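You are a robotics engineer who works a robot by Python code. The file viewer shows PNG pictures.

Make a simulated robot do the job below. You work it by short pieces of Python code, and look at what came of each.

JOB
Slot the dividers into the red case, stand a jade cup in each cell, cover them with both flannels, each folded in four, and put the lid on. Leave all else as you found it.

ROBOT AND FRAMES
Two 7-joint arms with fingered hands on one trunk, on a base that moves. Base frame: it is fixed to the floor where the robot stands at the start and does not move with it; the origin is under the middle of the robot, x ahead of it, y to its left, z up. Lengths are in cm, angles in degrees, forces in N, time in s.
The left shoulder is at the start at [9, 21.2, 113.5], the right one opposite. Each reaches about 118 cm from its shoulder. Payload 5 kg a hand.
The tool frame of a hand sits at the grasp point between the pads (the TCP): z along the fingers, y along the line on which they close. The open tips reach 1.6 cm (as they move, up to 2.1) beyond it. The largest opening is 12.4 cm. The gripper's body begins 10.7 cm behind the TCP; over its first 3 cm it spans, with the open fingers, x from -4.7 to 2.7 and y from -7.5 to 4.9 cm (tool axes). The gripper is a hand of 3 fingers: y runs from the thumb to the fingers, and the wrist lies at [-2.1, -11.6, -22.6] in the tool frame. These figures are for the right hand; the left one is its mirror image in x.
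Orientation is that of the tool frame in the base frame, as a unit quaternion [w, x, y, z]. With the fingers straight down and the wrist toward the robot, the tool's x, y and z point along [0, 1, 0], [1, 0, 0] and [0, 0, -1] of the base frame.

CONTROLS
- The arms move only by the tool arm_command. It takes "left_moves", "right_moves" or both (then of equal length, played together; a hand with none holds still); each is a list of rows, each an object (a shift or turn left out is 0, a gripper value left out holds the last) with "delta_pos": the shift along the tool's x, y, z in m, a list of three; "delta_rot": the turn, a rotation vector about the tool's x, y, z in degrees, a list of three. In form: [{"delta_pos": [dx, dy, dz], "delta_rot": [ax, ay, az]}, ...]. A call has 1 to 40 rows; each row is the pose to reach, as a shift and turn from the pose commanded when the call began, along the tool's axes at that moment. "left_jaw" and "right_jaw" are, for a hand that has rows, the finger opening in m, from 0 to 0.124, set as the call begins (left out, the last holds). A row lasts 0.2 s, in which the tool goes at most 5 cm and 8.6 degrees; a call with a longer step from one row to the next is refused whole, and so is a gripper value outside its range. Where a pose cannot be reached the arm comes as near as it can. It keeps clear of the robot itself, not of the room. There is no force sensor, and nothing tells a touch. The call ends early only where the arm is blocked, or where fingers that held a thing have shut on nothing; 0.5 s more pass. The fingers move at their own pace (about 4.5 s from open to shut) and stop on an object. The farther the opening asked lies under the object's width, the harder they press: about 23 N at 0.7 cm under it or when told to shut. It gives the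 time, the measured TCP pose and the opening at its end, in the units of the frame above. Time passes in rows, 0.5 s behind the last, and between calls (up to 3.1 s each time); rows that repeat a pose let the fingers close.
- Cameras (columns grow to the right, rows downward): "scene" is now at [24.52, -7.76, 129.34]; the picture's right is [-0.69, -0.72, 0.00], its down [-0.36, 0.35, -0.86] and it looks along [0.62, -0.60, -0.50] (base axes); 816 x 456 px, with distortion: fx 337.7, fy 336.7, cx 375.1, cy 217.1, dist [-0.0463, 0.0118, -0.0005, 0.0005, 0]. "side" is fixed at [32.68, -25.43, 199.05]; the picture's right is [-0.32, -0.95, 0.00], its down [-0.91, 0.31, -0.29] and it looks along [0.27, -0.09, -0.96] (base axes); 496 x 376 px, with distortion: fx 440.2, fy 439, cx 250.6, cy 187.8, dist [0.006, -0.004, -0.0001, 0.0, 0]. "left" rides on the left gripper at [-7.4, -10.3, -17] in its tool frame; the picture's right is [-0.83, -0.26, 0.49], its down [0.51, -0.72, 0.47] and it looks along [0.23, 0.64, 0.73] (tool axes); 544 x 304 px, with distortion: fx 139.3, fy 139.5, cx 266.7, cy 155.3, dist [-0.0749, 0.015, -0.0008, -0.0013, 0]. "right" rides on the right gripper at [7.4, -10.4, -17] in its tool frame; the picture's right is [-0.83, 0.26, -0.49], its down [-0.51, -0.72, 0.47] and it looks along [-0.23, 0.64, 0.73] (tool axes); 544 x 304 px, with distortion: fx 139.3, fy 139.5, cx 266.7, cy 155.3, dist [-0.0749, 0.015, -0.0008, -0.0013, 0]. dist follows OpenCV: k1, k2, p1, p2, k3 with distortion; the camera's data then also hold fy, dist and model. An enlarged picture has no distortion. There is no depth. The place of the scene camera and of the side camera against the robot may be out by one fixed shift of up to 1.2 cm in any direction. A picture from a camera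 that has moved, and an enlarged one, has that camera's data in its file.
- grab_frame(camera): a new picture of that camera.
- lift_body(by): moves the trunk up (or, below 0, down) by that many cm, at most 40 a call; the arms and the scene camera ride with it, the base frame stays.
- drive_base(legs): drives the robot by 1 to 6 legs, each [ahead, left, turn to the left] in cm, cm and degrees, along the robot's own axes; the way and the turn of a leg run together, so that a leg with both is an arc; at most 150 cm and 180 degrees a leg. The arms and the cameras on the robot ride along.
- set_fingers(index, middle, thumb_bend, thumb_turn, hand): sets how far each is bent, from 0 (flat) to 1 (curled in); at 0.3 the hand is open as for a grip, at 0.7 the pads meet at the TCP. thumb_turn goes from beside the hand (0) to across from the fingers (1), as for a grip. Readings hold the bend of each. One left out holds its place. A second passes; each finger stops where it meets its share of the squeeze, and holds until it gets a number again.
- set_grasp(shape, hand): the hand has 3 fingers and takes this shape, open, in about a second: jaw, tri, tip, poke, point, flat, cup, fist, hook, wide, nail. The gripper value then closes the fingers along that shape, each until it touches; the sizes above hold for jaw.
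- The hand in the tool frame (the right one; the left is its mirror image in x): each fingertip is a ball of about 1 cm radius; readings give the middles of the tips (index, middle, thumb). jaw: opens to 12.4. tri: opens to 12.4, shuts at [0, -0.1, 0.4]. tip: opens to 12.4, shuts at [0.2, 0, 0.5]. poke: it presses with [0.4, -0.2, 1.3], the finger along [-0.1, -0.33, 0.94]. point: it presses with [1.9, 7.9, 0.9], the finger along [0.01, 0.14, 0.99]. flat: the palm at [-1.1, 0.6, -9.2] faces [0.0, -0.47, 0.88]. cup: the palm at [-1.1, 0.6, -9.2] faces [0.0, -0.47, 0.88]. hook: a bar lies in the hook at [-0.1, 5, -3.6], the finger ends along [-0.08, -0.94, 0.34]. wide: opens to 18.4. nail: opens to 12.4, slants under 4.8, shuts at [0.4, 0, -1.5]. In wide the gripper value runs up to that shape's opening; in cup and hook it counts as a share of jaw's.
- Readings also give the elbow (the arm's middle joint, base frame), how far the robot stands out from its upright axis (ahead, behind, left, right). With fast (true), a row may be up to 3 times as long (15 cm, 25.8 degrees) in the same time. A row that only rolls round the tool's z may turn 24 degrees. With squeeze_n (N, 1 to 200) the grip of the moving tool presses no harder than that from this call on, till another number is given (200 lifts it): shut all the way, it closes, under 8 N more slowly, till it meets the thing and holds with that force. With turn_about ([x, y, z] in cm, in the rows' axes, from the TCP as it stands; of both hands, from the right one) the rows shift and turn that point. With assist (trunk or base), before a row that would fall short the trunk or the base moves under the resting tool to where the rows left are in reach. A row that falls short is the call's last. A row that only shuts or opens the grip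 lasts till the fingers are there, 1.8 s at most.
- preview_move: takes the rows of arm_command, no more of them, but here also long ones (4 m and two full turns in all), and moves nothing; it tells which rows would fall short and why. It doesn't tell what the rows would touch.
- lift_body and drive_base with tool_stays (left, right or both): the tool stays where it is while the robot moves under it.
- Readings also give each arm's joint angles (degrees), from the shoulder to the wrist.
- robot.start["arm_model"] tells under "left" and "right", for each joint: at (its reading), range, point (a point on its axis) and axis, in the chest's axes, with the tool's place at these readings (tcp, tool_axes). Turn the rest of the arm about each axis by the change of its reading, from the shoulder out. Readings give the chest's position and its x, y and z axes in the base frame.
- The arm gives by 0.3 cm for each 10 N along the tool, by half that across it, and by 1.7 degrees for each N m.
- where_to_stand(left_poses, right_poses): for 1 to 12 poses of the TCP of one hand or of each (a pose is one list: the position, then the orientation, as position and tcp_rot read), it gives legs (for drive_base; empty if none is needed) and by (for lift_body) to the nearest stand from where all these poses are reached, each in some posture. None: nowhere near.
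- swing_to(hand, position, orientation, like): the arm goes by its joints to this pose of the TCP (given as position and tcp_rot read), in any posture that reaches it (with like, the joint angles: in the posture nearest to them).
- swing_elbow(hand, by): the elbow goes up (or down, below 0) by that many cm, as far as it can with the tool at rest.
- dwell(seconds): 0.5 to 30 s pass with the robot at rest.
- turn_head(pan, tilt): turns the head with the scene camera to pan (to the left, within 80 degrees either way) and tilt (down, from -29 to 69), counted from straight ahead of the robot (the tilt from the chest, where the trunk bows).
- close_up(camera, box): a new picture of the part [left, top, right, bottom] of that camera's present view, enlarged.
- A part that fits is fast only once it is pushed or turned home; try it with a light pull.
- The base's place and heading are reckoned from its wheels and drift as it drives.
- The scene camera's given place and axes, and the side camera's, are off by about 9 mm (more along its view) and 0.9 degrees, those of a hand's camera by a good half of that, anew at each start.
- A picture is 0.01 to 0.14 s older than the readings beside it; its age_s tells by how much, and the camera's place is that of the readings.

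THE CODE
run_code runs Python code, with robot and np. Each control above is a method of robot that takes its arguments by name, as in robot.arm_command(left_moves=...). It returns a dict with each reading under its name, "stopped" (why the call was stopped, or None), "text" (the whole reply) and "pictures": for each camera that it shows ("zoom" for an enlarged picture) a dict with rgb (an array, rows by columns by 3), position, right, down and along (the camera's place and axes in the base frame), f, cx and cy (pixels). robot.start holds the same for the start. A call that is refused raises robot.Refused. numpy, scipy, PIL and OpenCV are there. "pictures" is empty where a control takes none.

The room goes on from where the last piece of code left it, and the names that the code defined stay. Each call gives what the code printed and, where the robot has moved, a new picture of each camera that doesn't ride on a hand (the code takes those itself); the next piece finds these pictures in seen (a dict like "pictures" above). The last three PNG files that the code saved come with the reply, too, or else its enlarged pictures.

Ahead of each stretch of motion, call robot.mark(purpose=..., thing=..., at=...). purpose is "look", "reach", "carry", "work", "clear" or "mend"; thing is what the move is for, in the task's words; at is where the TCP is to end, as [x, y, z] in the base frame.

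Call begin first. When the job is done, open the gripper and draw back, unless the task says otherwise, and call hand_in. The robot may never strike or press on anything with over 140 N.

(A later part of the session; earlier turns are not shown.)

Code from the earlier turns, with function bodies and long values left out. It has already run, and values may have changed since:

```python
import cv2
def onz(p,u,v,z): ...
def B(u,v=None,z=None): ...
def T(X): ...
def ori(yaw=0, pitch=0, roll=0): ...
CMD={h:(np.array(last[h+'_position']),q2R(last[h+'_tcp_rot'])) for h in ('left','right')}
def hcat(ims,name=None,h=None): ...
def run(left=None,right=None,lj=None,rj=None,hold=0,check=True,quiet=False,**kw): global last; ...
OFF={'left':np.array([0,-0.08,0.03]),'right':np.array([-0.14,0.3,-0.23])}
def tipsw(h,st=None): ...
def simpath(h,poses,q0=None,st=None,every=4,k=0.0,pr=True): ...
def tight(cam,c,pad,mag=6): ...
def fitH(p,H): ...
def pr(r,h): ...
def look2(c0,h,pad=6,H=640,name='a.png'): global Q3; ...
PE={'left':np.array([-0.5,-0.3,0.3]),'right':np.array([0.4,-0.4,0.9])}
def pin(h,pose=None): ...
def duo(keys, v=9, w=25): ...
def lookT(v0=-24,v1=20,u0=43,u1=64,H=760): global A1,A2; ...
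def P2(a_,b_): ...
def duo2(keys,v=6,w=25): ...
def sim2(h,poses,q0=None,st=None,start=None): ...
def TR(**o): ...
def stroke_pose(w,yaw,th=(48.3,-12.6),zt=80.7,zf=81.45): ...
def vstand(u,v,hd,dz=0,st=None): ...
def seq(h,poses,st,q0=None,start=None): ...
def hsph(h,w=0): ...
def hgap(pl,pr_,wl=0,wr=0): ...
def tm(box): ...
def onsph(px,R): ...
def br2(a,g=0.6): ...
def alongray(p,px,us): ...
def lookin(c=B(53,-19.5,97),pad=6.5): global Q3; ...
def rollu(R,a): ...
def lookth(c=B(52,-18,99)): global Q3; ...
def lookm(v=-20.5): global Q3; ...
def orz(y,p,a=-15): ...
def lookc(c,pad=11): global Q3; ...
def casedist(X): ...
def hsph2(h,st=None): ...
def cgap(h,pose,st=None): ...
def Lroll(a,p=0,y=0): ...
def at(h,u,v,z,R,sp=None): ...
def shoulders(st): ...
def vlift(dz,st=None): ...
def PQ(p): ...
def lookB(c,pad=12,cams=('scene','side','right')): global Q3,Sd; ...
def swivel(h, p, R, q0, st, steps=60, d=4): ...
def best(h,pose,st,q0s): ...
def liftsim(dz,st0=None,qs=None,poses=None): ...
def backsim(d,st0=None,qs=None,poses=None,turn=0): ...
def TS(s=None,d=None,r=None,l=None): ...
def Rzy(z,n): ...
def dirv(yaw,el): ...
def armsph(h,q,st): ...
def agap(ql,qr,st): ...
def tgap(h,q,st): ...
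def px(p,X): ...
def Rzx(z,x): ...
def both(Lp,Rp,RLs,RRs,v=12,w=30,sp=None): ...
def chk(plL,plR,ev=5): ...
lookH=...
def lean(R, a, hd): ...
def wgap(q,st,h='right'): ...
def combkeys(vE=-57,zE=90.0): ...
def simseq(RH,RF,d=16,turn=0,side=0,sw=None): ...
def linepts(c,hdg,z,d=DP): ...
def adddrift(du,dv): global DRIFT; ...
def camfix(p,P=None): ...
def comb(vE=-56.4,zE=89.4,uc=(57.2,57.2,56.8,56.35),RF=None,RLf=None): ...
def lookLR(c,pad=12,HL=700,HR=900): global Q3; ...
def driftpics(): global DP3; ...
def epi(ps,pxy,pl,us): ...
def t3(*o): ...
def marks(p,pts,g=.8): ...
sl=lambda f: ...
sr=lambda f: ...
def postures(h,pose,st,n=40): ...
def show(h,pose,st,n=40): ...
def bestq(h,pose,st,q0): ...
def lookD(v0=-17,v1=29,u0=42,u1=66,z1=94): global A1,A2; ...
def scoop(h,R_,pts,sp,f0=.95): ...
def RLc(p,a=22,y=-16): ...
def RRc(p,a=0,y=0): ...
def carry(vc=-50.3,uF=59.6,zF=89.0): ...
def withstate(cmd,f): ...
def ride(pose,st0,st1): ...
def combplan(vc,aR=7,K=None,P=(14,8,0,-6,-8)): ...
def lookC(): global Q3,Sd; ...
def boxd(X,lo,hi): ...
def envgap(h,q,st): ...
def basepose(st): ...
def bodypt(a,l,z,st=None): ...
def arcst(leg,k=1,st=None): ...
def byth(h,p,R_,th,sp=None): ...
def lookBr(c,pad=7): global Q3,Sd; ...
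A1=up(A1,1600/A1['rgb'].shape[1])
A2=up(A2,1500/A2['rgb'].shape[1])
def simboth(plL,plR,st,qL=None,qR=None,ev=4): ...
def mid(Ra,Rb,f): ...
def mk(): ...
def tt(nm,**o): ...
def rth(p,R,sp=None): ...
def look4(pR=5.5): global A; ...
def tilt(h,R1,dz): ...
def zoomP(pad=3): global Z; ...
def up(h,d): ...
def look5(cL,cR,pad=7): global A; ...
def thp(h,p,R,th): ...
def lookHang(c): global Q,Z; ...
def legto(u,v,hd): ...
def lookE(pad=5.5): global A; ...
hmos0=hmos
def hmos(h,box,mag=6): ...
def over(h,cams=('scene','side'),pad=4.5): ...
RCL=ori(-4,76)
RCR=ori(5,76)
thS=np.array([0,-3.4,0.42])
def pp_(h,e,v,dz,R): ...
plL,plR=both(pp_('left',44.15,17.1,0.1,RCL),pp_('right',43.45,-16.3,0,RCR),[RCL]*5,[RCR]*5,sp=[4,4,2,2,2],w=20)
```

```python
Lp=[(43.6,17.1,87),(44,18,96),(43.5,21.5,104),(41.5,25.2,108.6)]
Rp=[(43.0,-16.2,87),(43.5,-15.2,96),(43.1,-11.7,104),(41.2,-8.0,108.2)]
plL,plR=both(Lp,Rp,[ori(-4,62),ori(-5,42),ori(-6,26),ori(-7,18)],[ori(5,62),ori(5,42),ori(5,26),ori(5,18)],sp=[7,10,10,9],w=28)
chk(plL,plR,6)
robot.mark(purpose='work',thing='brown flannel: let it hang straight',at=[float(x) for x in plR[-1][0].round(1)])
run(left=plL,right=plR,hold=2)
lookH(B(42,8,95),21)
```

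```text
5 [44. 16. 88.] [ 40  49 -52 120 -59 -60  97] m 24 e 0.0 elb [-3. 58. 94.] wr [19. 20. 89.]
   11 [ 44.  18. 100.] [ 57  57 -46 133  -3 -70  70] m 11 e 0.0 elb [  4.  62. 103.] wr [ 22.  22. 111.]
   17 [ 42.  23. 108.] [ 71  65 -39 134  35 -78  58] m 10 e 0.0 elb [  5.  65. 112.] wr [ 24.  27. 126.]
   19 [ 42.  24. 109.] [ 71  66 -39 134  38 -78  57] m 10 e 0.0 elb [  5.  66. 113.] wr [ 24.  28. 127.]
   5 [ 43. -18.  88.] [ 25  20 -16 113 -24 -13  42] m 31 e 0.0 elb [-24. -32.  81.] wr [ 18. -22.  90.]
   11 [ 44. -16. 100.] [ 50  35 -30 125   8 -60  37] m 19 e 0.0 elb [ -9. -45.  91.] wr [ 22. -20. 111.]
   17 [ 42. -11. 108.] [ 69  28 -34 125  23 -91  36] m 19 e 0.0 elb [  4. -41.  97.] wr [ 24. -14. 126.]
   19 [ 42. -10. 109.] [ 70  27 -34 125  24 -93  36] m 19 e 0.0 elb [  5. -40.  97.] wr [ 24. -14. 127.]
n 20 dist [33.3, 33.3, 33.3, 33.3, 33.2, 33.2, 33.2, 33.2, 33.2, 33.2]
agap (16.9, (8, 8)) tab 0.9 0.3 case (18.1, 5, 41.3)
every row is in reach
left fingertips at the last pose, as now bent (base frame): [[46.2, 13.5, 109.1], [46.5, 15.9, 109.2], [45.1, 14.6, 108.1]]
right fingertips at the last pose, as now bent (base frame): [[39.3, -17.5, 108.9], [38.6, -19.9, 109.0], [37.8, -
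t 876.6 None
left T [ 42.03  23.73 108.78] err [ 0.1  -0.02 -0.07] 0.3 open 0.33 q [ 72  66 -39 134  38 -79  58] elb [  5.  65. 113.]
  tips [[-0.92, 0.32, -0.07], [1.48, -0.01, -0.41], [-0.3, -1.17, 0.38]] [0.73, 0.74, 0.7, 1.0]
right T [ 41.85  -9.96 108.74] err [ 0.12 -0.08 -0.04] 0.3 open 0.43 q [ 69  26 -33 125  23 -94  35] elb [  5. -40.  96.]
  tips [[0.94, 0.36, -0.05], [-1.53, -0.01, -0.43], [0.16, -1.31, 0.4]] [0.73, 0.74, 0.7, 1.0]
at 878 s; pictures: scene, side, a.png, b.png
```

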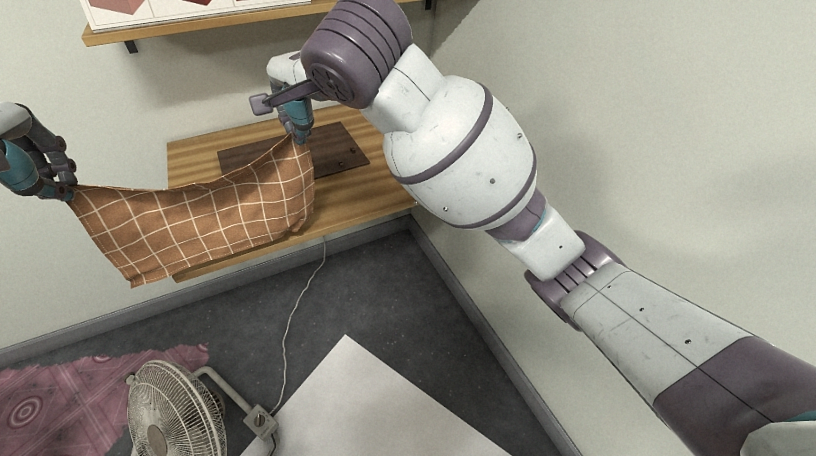

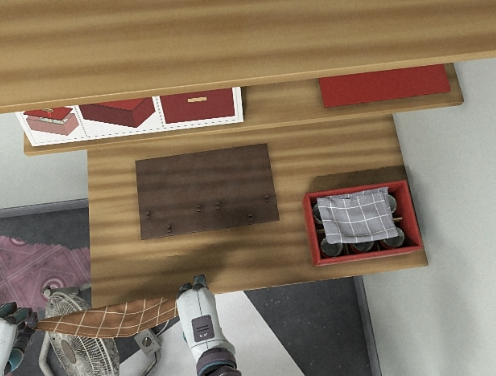

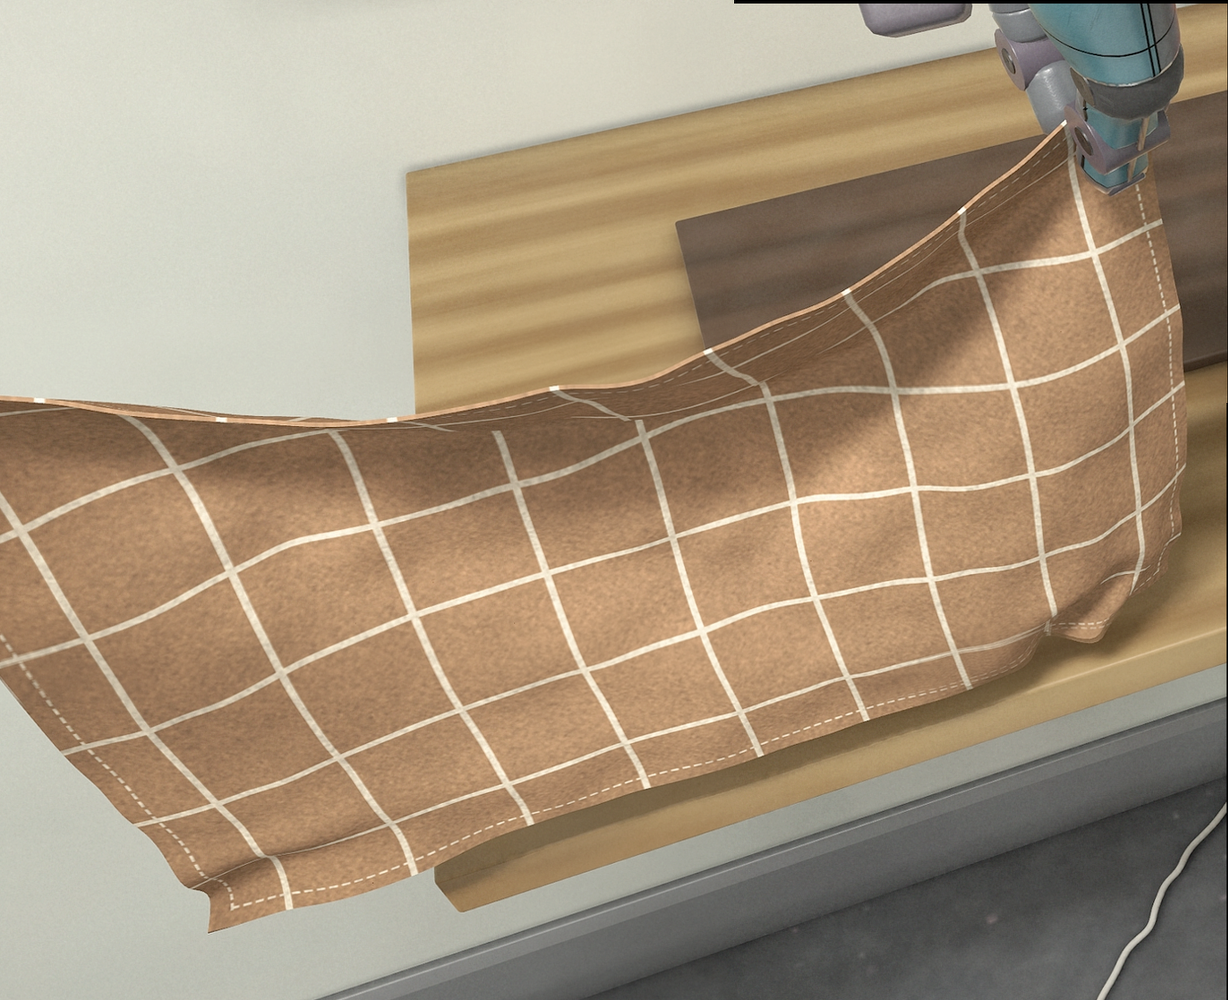

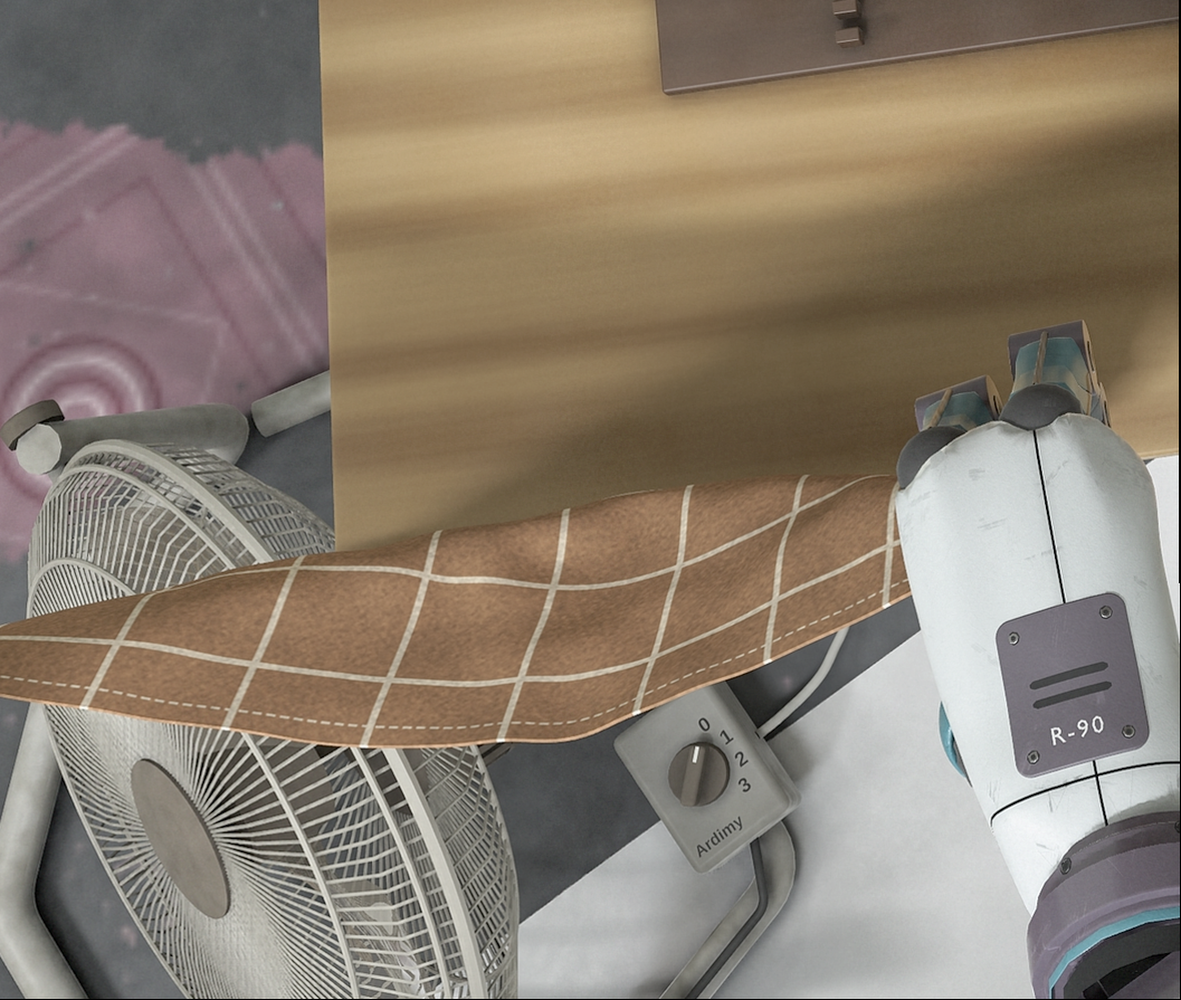

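```python
Zs=[fitH(tight('left',B(42,25,85),6),700),fitH(tight('right',B(43,-7,85),6),700)]; Qs=[fitH(tight('scene',B(42,25,84.5),5),700),fitH(tight('scene',B(43,-7,84.5),5),700)]
hcat([br2(Qs[0]['rgb'],.8)[:,:1100],br2(Zs[0]['rgb'],.8)[:,:850]],'a.png'); hcat([br2(Qs[1]['rgb'],.8)[:,:1100],br2(Zs[1]['rgb'],.8)[:,:850]],'b.png'); print([z['rgb'].shape for z in Qs+Zs])
```

```text
[(700, 1091, 3), (700, 927, 3), (700, 604, 3), (700, 636, 3)]
at 878 s; pictures: a.png, b.png
```

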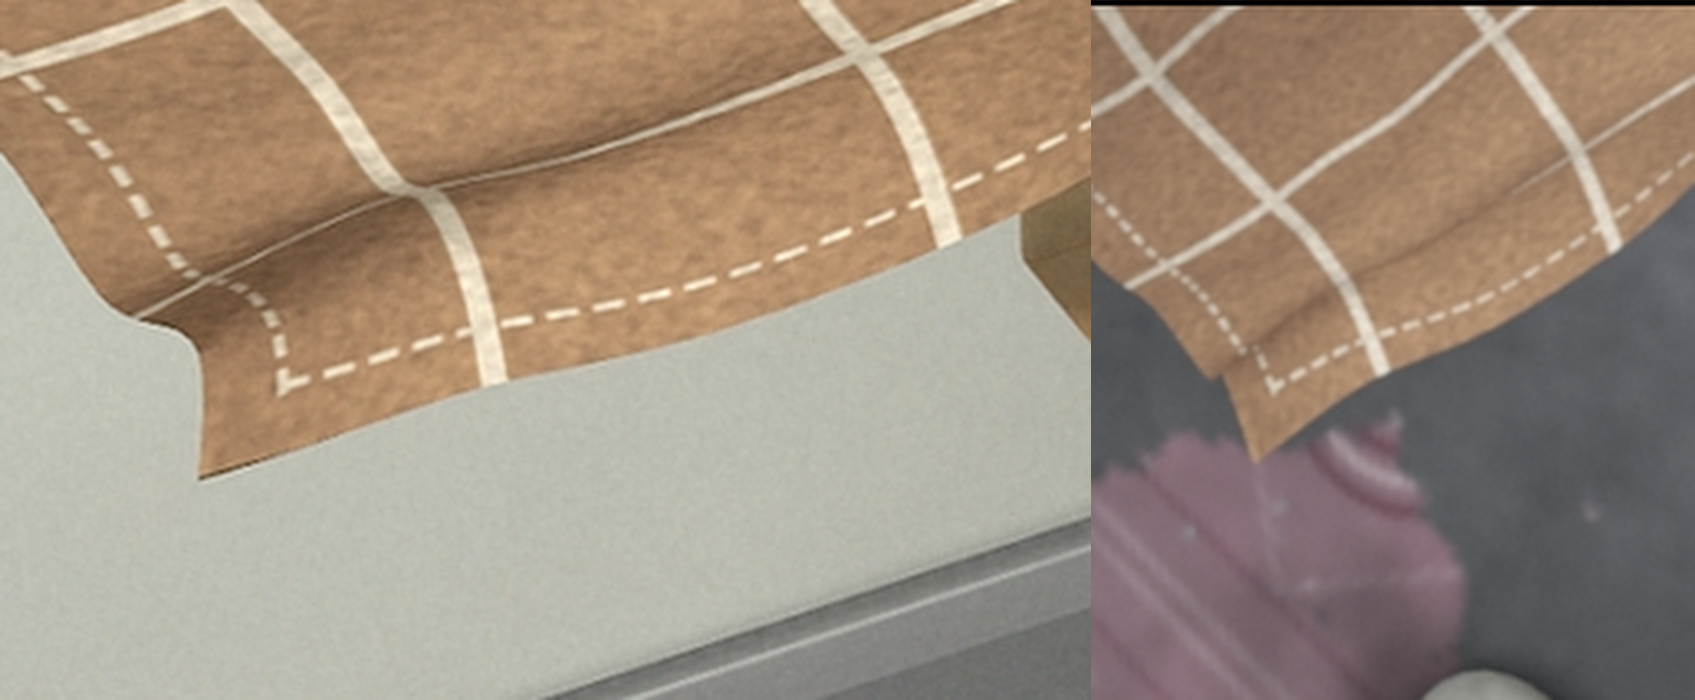

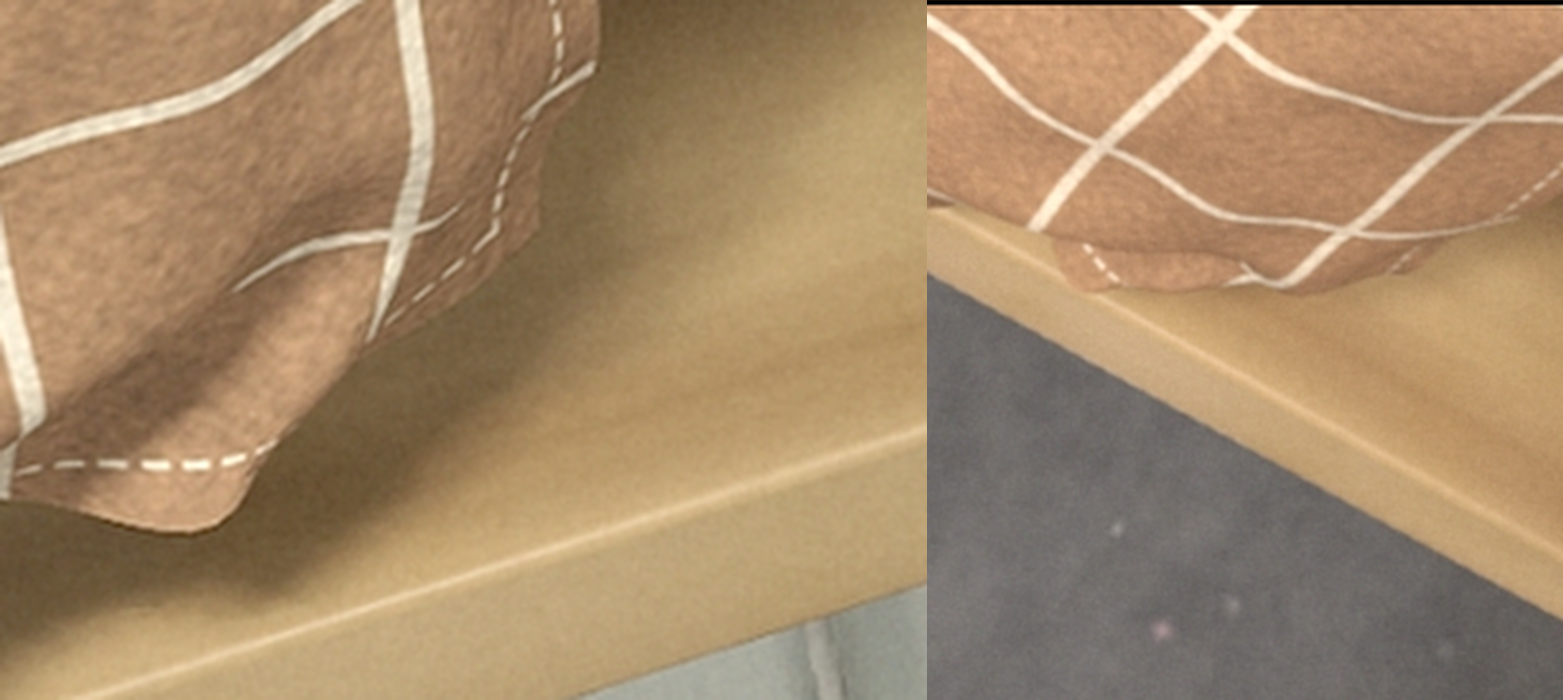

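```python
vL,vR=25.4,-8.4
RL1=ori(-8,12); RR1=ori(5,14)
Lp=[(38.8,vL,106),(39.2,vL,100.5),(45,vL,100.5),(50.4,vL,101.3),(59.25,vL,92.85),(63.8,vL,92.5)]
Rp=[(38.3,vR,105.6),(38.7,vR,100.0),(44.6,vR,100),(50.0,vR,100.8),(58.8,vR,92.4),(63.3,vR,92.05)]
plL,plR=both(Lp,Rp,[ori(-7,20),ori(-7,20),ori(-8,16)]+[RL1]*3,[ori(5,20),ori(5,20),ori(5,17)]+[RR1]*3,sp=[6,7,7,8,8,6])
chk(plL,plR,8)
robot.mark(purpose='work',thing='brown flannel, first fold',at=[float(x) for x in plR[-1][0].round(1)])
run(left=plL,right=plR,hold=1)
lookD()
```

```text
7 [ 39.  24. 101.] [ 61  69 -41 137  26 -71  65] m 7 e 0.0 elb [  1.  67. 112.] wr [ 21.  28. 119.]
   15 [ 50.  24. 101.] [ 72  60 -43 119  38 -72  50] m 25 e 0.0 elb [  8.  62. 110.] wr [ 34.  28. 121.]
   23 [59. 24. 93.] [ 72  52 -47 102  34 -63  44] m 42 e 0.0 elb [ 11.  58. 106.] wr [ 43.  28. 113.]
   29 [64. 24. 93.] [ 75  48 -48  93  36 -60  39] m 51 e 0.0 elb [ 14.  55. 106.] wr [ 49.  28. 112.]
   7 [ 39. -10. 101.] [ 59  29 -35 129  17 -86  37] m 15 e 0.0 elb [ -2. -41.  92.] wr [ 21. -14. 118.]
   15 [ 49. -10. 101.] [ 69  24 -36 111  22 -84  32] m 31 e 0.0 elb [  5. -38.  95.] wr [ 33. -14. 120.]
   23 [ 59. -10.  93.] [ 70  19 -39  93  20 -70  28] m 42 e 0.0 elb [  7. -35.  95.] wr [ 42. -14. 112.]
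   29 [ 64. -10.  93.] [ 74  16 -39  83  21 -66  25] m 39 e 0.0 elb [ 10. -32.  97.] wr [ 47. -14. 112.]
n 30 dist [33.2, 33.6, 33.8, 33.8, 33.8, 33.8, 33.8, 33.8, 33.8, 33.8, 33.8, 33.8, 33.8, 33.8, 33.8]
agap (16.9, (8, 8)) tab 10.1 10.5 case (25.6, 17, 49.9)
every row is in reach
left fingertips at the last pose, as now bent (base frame): [[68.0, 9.1, 92.9], [68.4, 11.5, 93.1], [66.9, 10.3, 92.1]]
right fingertips at the last pose, as now bent (base frame): [[60.9, -22.5, 92.7], [60.1, -24.9, 92.9], [59.3, -23.1, 
t 884.6 None
left T [64.32 23.98 92.7 ] err [ 0.07  0.03 -0.02] 0.2 open 0.33 q [ 75  47 -47  93  36 -60  38] elb [ 14.  55. 106.]
  tips [[-0.92, 0.32, -0.07], [1.48, -0.01, -0.41], [-0.15, -1.25, 0.42]] [0.73, 0.74, 0.7, 1.0]
right T [ 63.94 -10.25  92.54] err [ 0.09  0.03 -0.08] 0.3 open 0.43 q [ 74  16 -39  83  21 -66  25] elb [ 10. -32.  97.]
  tips [[0.94, 0.36, -0.05], [-1.53, -0.01, -0.43], [0.16, -1.31, 0.4]] [0.73, 0.74, 0.7, 1.0]
at 886 s; pictures: scene, side, a.png, b.png
```

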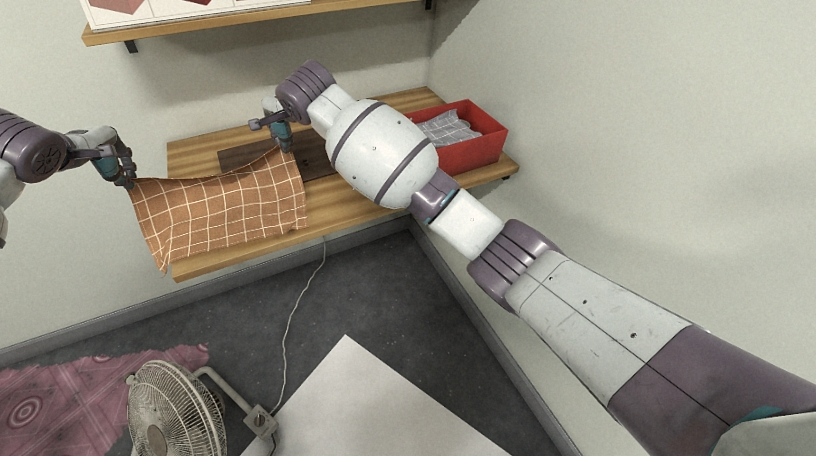

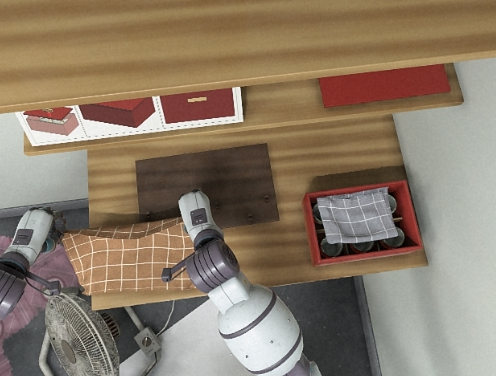

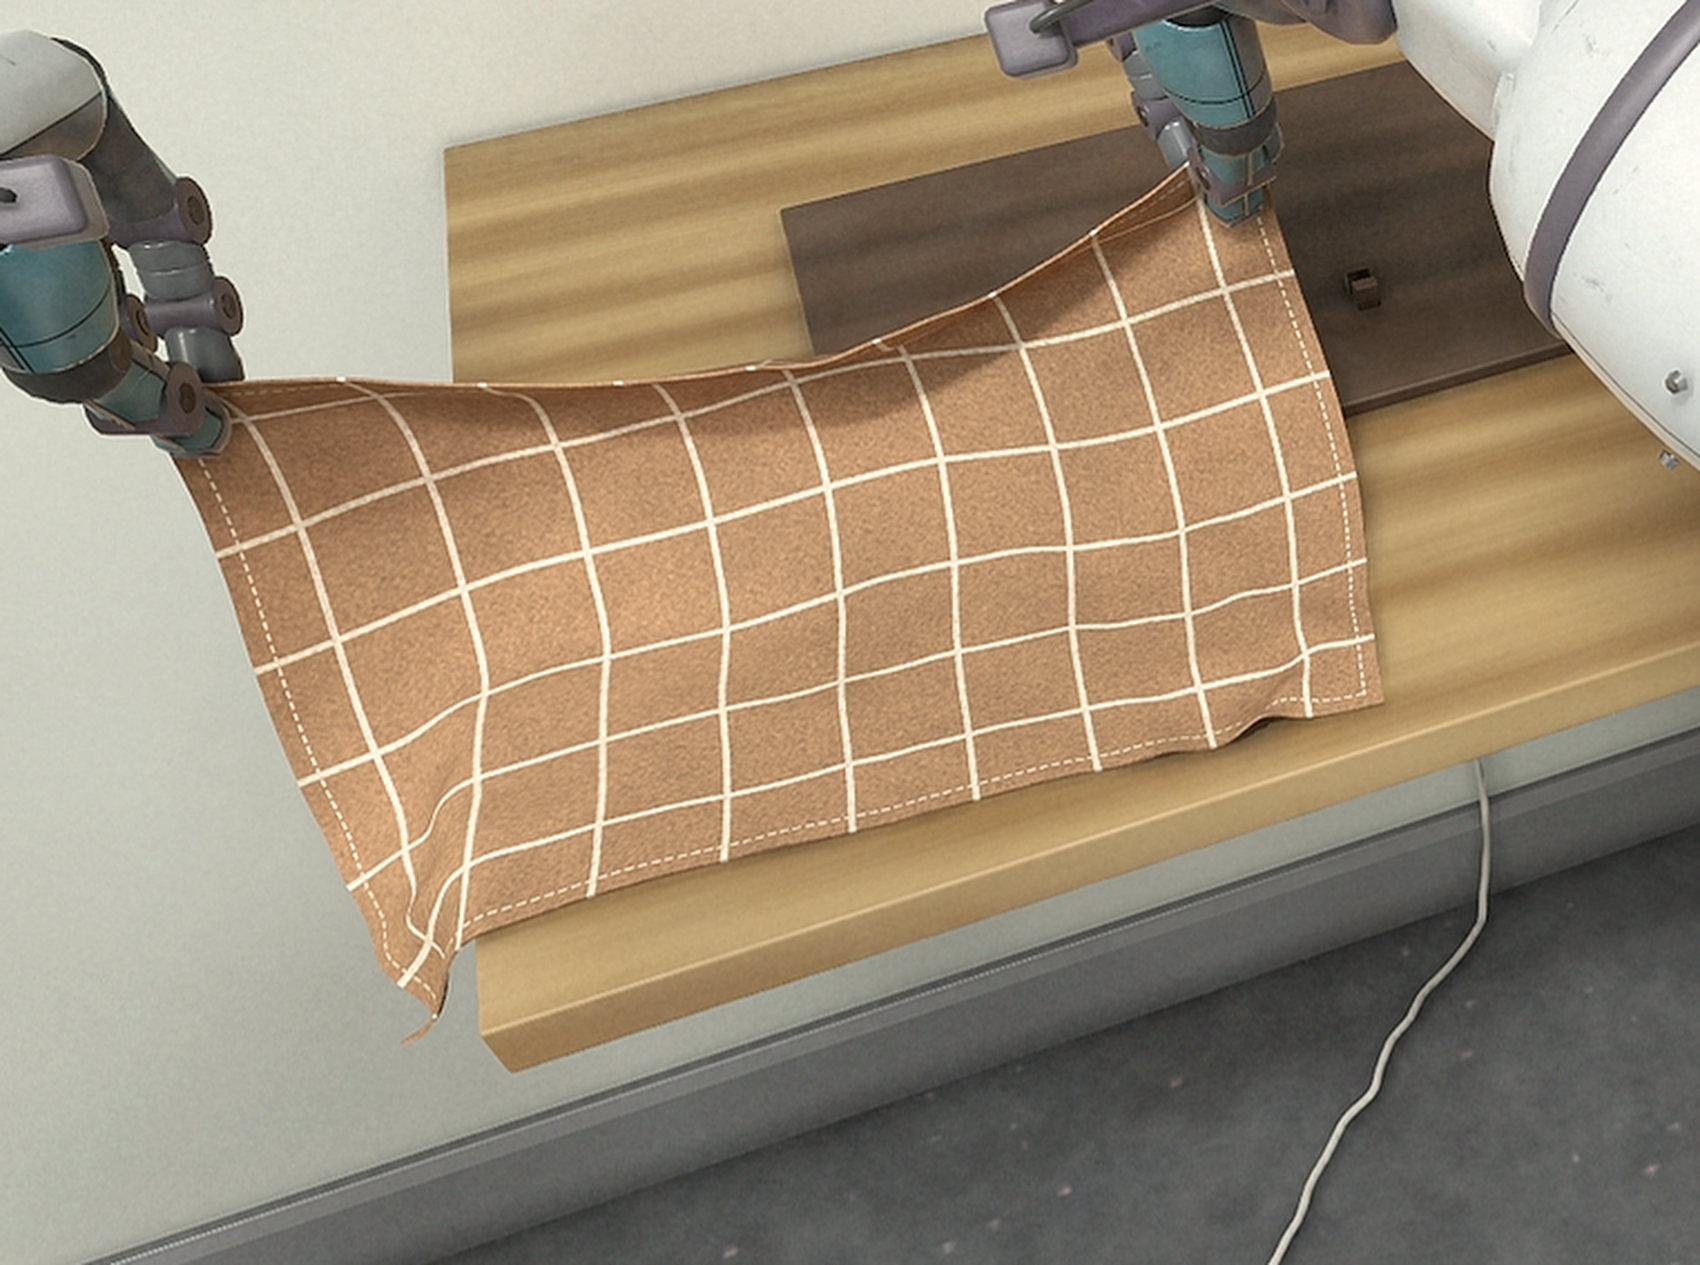

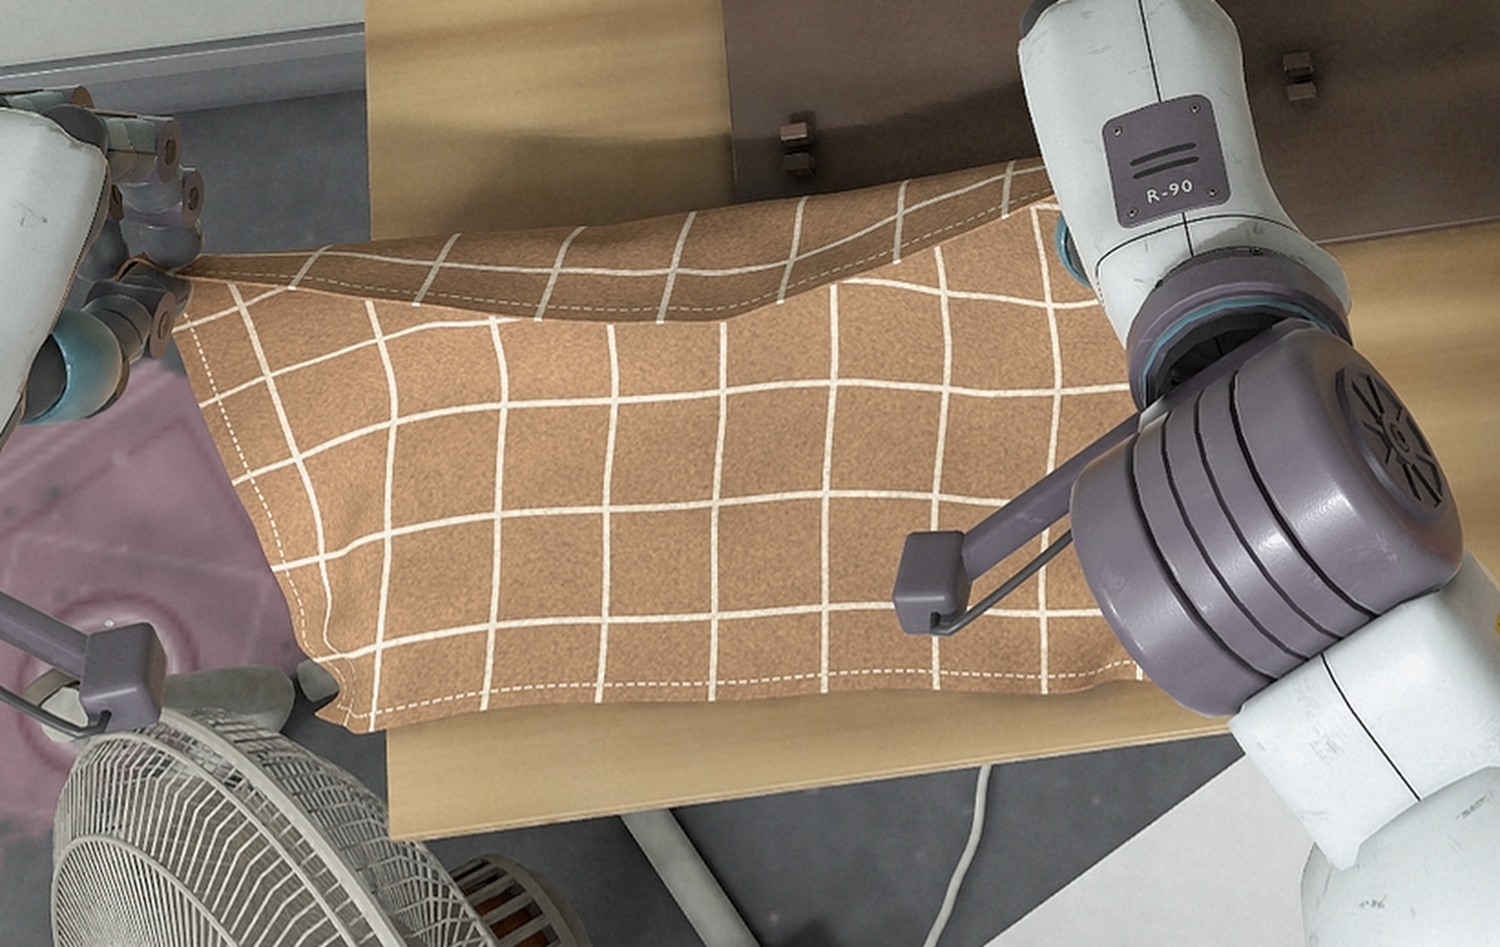

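```python
for nm,a_,b_ in (('L2hem',(459,947),(372,730)),('L3hem',(591,896),(484,709)),('L5hem',(852,832),(712,699)),('L7hem',(1097,770),(937,689)),('L8hem',(1215,747),(1045,693)),('L9hem',(1310,717),(1140,680)),('L5W3',(841,596),(723,391)),('L5W2',(842,682),(716,501)),('L3W3',(606,657),(504,405)),('L7W3',(1071,548),(947,389))):
    print(nm,P2(a_,b_),T(onz(camfix(A1),*a_,80.6)).round(1),T(onz(camfix(A2),*b_,80.6)).round(1))
print(T(onz(camfix(A1),1383,703,80.6)).round(1),T(onz(camfix(A2),389,838,80.4)).round(1),T(onz(camfix(A2),366,20,80.4)).round(1))
```

```text
L2hem (array([48.01, 22.52, 80.89]), 0.11) [48.3 22.7 80.6] [48.  22.5 80.6]
L3hem (array([48.22, 18.48, 81.04]), 0.13) [48.7 18.7 80.6] [48.3 18.5 80.6]
L5hem (array([47.55, 10.4 , 80.81]), 0.15) [47.8 10.6 80.6] [47.5 10.3 80.6]
L7hem (array([46.88,  2.35, 80.69]), 0.17) [47.   2.5 80.6] [46.9  2.2 80.6]
L8hem (array([46.23, -1.56, 80.64]), 0.12) [46.3 -1.4 80.6] [46.2 -1.7 80.6]
L9hem (array([46.26, -4.98, 80.54]), 0.15) [46.3 -4.8 80.6] [46.2 -5.1 80.6]
L5W3 (array([58.56,  9.11, 81.26]), 0.02) [59.3  9.2 80.6] [58.7  9.2 80.6]
L5W2 (array([54.62,  9.75, 80.84]), 0.07) [54.9  9.9 80.6] [54.6  9.7 80.6]
L3W3 (array([59.1 , 17.19, 81.13]), 0.03) [59.7 17.4 80.6] [59.2 17.3 80.6]
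L7W3 (array([57.59,  0.93, 81.19]), 0.04) [58.3  1.  80.6] [57.7  1.  80.6]
[45.8 -7.4 80.6] [44.2 22.1 80.4] [74.8 22.  80.4]
at 886 s; pictures: none, as the robot has not moved
```

```python
vL,vR=22.2,-11.6
L0=[(59,25.2,99.5),(50,24,106),(42,22.6,107.6)]; R0=[(58.5,-8.6,99.1),(49.5,-9.8,105.6),(41.5,-11.2,107.2)]
Lp=L0+[(38.8,vL,105.5),(39.2,vL,100.5),(45,vL,100.5),(50.4,vL,101.3),(59.25,vL,92.85),(63.4,vL,92.5)]
Rp=R0+[(38.3,vR,105.1),(38.7,vR,100.0),(44.6,vR,100),(50.1,vR,100.8),(59.1,vR,92.4),(63.6,vR,92.05)]
plL,plR=both(Lp,Rp,[ori(-8,14),ori(-7,18),ori(-7,20),ori(-7,21),ori(-7,21),ori(-8,16)]+[RL1]*3,[ori(5,16),ori(5,18),ori(5,20),ori(5,20),ori(5,20),ori(5,17)]+[RR1]*3,sp=[10,11,9,5,6,7,8,8,6])
chk(plL,plR,12)
robot.mark(purpose='mend',thing='brown flannel: lay the first half again, farther right',at=[float(x) for x in plR[-1][0].round(1)])
run(left=plL,right=plR,hold=1)
lookD()
```

```text
11 [ 49.  22. 107.] [ 73  59 -41 124  34 -76  53] m 20 e 0.0 elb [  9.  62. 110.] wr [ 31.  27. 124.]
   23 [ 40.  21. 101.] [ 63  64 -43 137  22 -75  65] m 7 e 0.0 elb [  3.  65. 109.] wr [ 21.  25. 118.]
   35 [56. 21. 97.] [ 74  52 -47 109  34 -70  47] m 35 e 0.0 elb [ 12.  57. 107.] wr [ 40.  25. 117.]
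   44 [64. 21. 93.] [ 76  45 -49  94  33 -62  41] m 50 e 0.0 elb [ 15.  53. 105.] wr [ 48.  25. 112.]
   11 [ 48. -12. 107.] [ 71  26 -34 115  24 -85  32] m 29 e 0.0 elb [  5. -40.  97.] wr [ 30. -16. 124.]
   23 [ 39. -13. 101.] [ 58  33 -32 129  20 -83  35] m 15 e 0.0 elb [ -4. -44.  93.] wr [ 21. -17. 118.]
   35 [ 56. -13.  97.] [ 70  23 -36 100  24 -75  27] m 40 e 0.0 elb [  6. -38.  96.] wr [ 39. -17. 116.]
   44 [ 64. -13.  93.] [ 74  18 -38  83  23 -65  23] m 41 e 0.0 elb [  9. -34.  97.] wr [ 48. -17. 112.]
n 45 dist [33.8, 33.8, 33.8, 33.8, 33.8, 33.8, 33.8, 33.8, 33.8, 33.8, 33.8, 33.8, 33.8, 33.8, 33.8, 33.8, 33.8, 33.8, 33.8, 33.8, 33.8, 33.8, 33.8]
agap (17.5, (8, 8)) tab 10.1 10.3 case (22.6, 4, 46.7)
t 896.4 None
left T [63.94 20.76 92.71] err [ 0.09  0.02 -0.01] 0.1 open 0.33 q [ 76  45 -49  93  33 -62  41] elb [ 15.  53. 105.]
  tips [[-0.92, 0.32, -0.07], [1.48, -0.01, -0.41], [-0.15, -1.25, 0.42]] [0.73, 0.74, 0.7, 1.0]
right T [ 64.22 -13.48  92.51] err [ 0.06 -0.01 -0.11] 0.2 open 0.44 q [ 74  18 -38  82  23 -65  23] elb [  9. -34.  97.]
  tips [[0.94, 0.36, -0.05], [-1.53, -0.01, -0.43], [0.16, -1.31, 0.4]] [0.73, 0.74, 0.7, 1.0]
at 897 s; pictures: scene, side, a.png, b.png
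```

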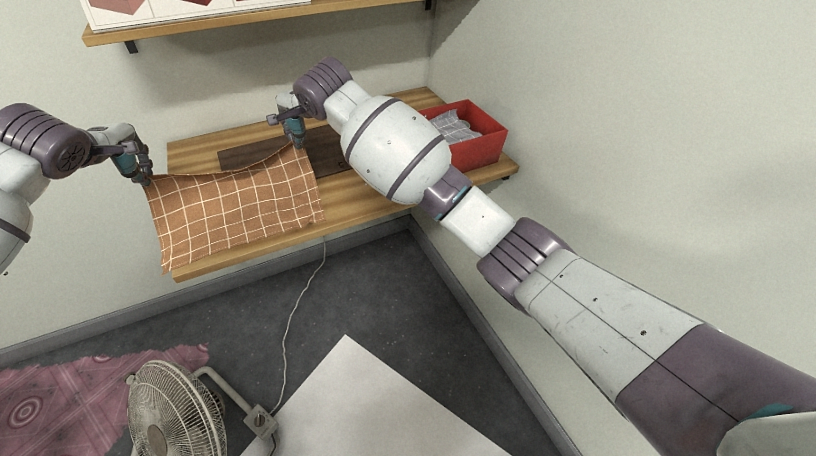

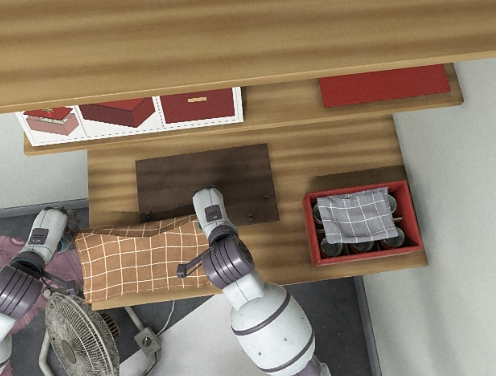

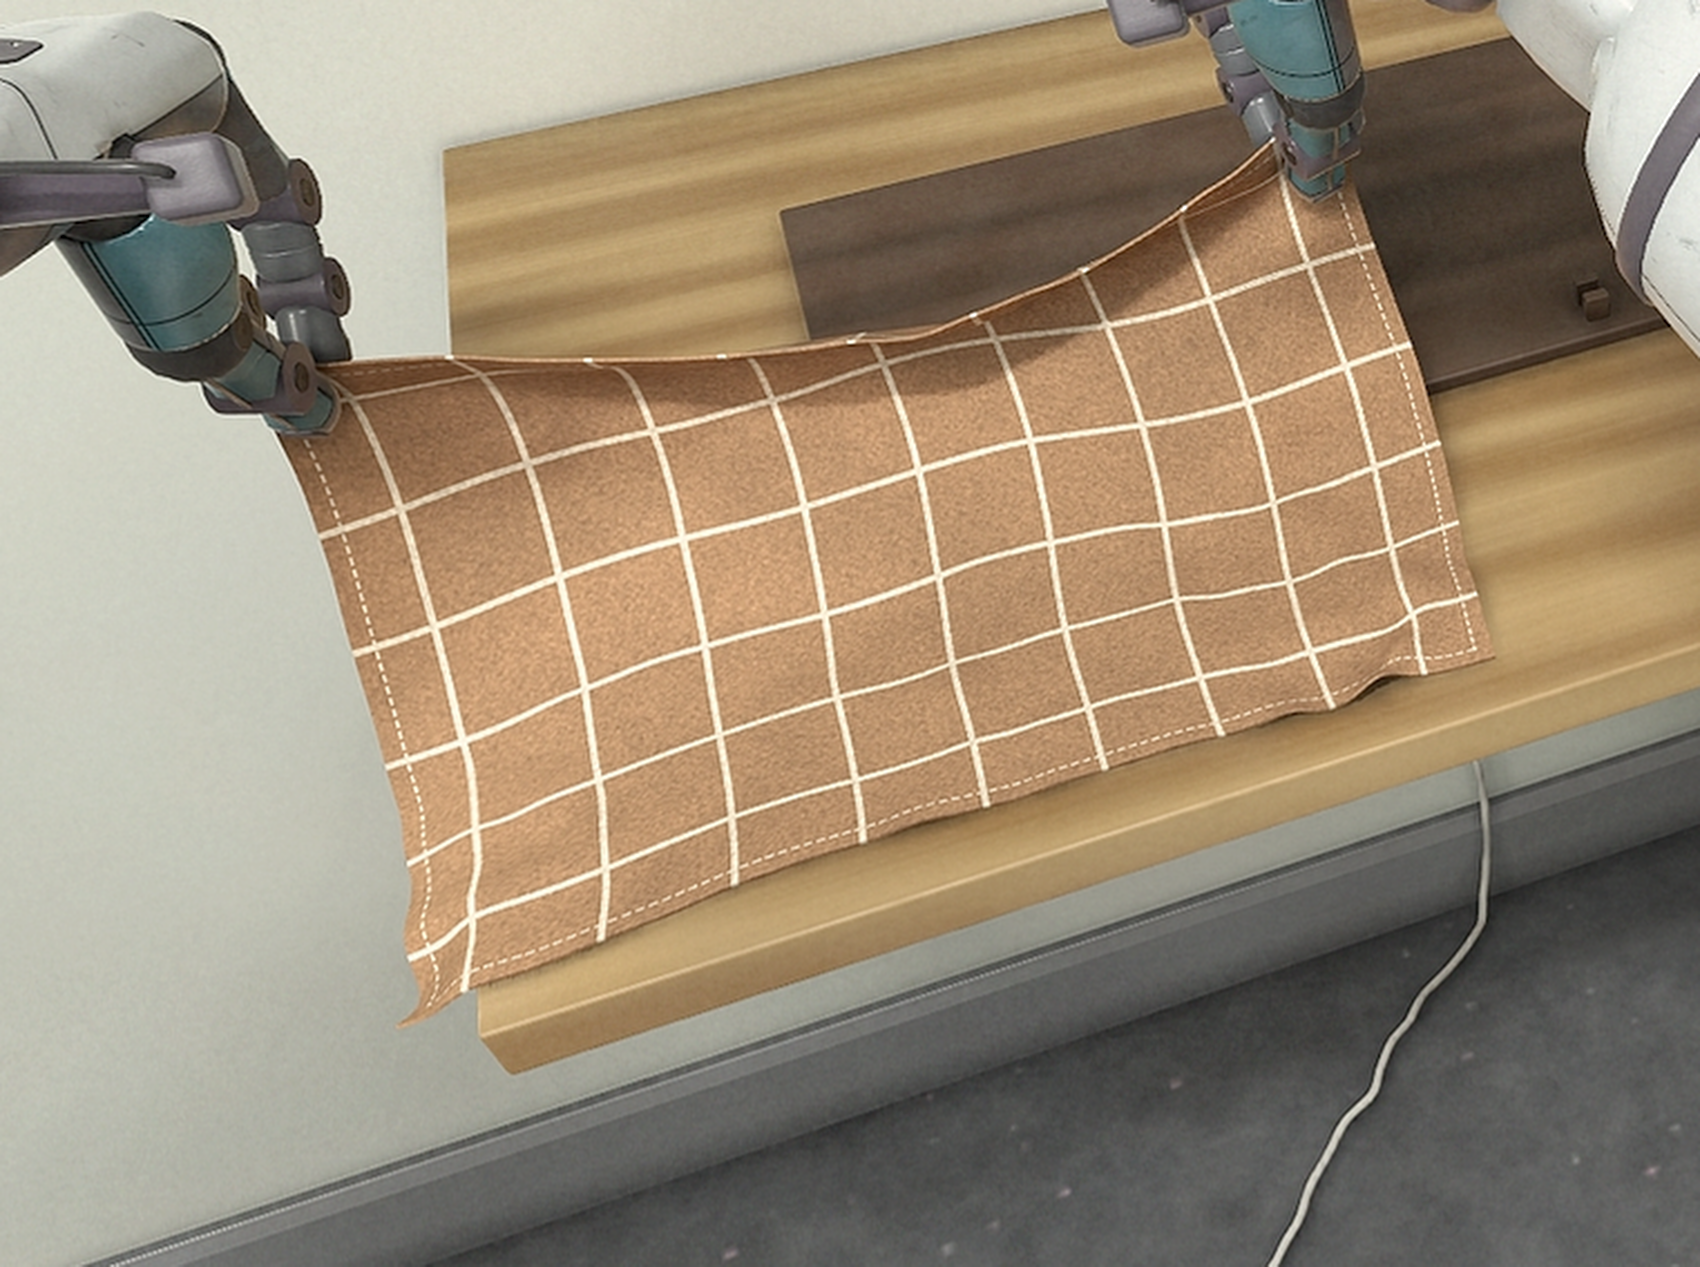

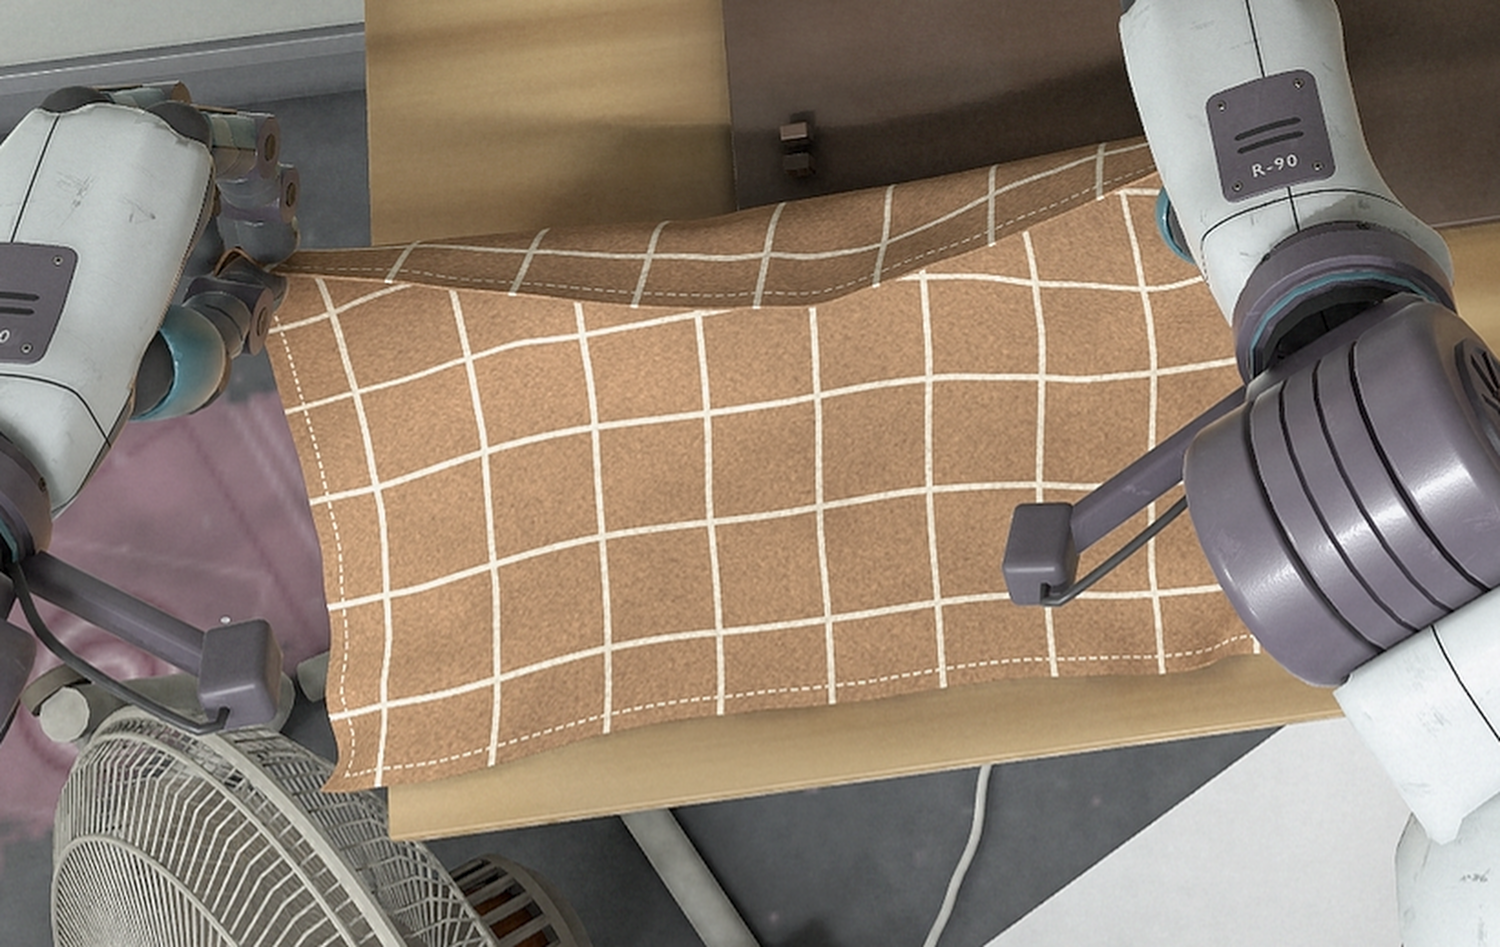

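```python
for nm,a_,b_ in (('L1hem',(465,990),(377,787)),('L2hem',(601,941),(492,766)),('L3hem',(735,885),(607,733)),('L5hem',(986,806),(832,703)),('L7hem',(1221,736),(1055,676)),('L8hem',(1332,708),(1163,672)),('L9hem',(1424,673),(1257,653)),('L1W3',(465,742),(378,487)),('L5W3',(940,575),(818,395)),('L8W3',(1273,502),(1154,373)),('L1W6',(352,398),(330,311))):
    print(nm,P2(a_,b_),T(onz(camfix(A1),*a_,80.6)).round(1))
print('cornerR',T(onz(camfix(A1),1494,657,80.6)).round(1),'L9W2',T(onz(camfix(A1),1391,547,80.6)).round(1),pin('left'),pin('right'))
for h in ('left','right'):
    Zs=fitH(tight(h,CMD[h][0]+OFF[h]+B(0,0,-1.5),4.5),700); Qs=fitH(tight('scene',CMD[h][0]+OFF[h]+B(0,0,-1.5),4.5),700)
    im=marks(Qs,[B(*pin(h))]); hcat([im[:,:1100],br2(Zs['rgb'],.8)[:,:850]],h+'.png')
    globals()['PZ'+h[0]]=(Qs,Zs); print(Qs['rgb'].shape)
```

```text
L1hem (array([45.97, 22.3 , 81.19]), 0.11) [46.5 22.6 80.6]
L2hem (array([46.18, 18.26, 81.14]), 0.15) [46.7 18.6 80.6]
L3hem (array([46.82, 14.16, 80.99]), 0.15) [47.2 14.4 80.6]
L5hem (array([46.85,  6.1 , 80.81]), 0.15) [47.1  6.3 80.6]
L7hem (array([46.8 , -1.93, 80.53]), 0.15) [46.8 -1.8 80.6]
L8hem (array([46.44, -5.84, 80.51]), 0.15) [46.4 -5.7 80.6]
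L9hem (array([46.68, -9.32, 80.5 ]), 0.13) [46.6 -9.2 80.6]
L1W3 (array([56.61, 21.78, 81.49]), 0.04) [57.6 22.1 80.6]
L5W3 (array([57.92,  5.59, 81.52]), 0.02) [59.   5.7 80.6]
L8W3 (array([57.25, -6.7 , 80.89]), 0.04) [57.6 -6.7 80.6]
L1W6 (array([60.88, 19.76, 92.97]), 0.42) [79.1 25.4 80.6]
cornerR [ 46.3 -11.7  80.6] L9W2 [ 53.3 -10.1  80.6] [63.4 22.2 92.5] [ 63.6  -11.6   92.05]
(700, 1003, 3)
(700, 742, 3)
at 897 s; pictures: left.png, right.png
```

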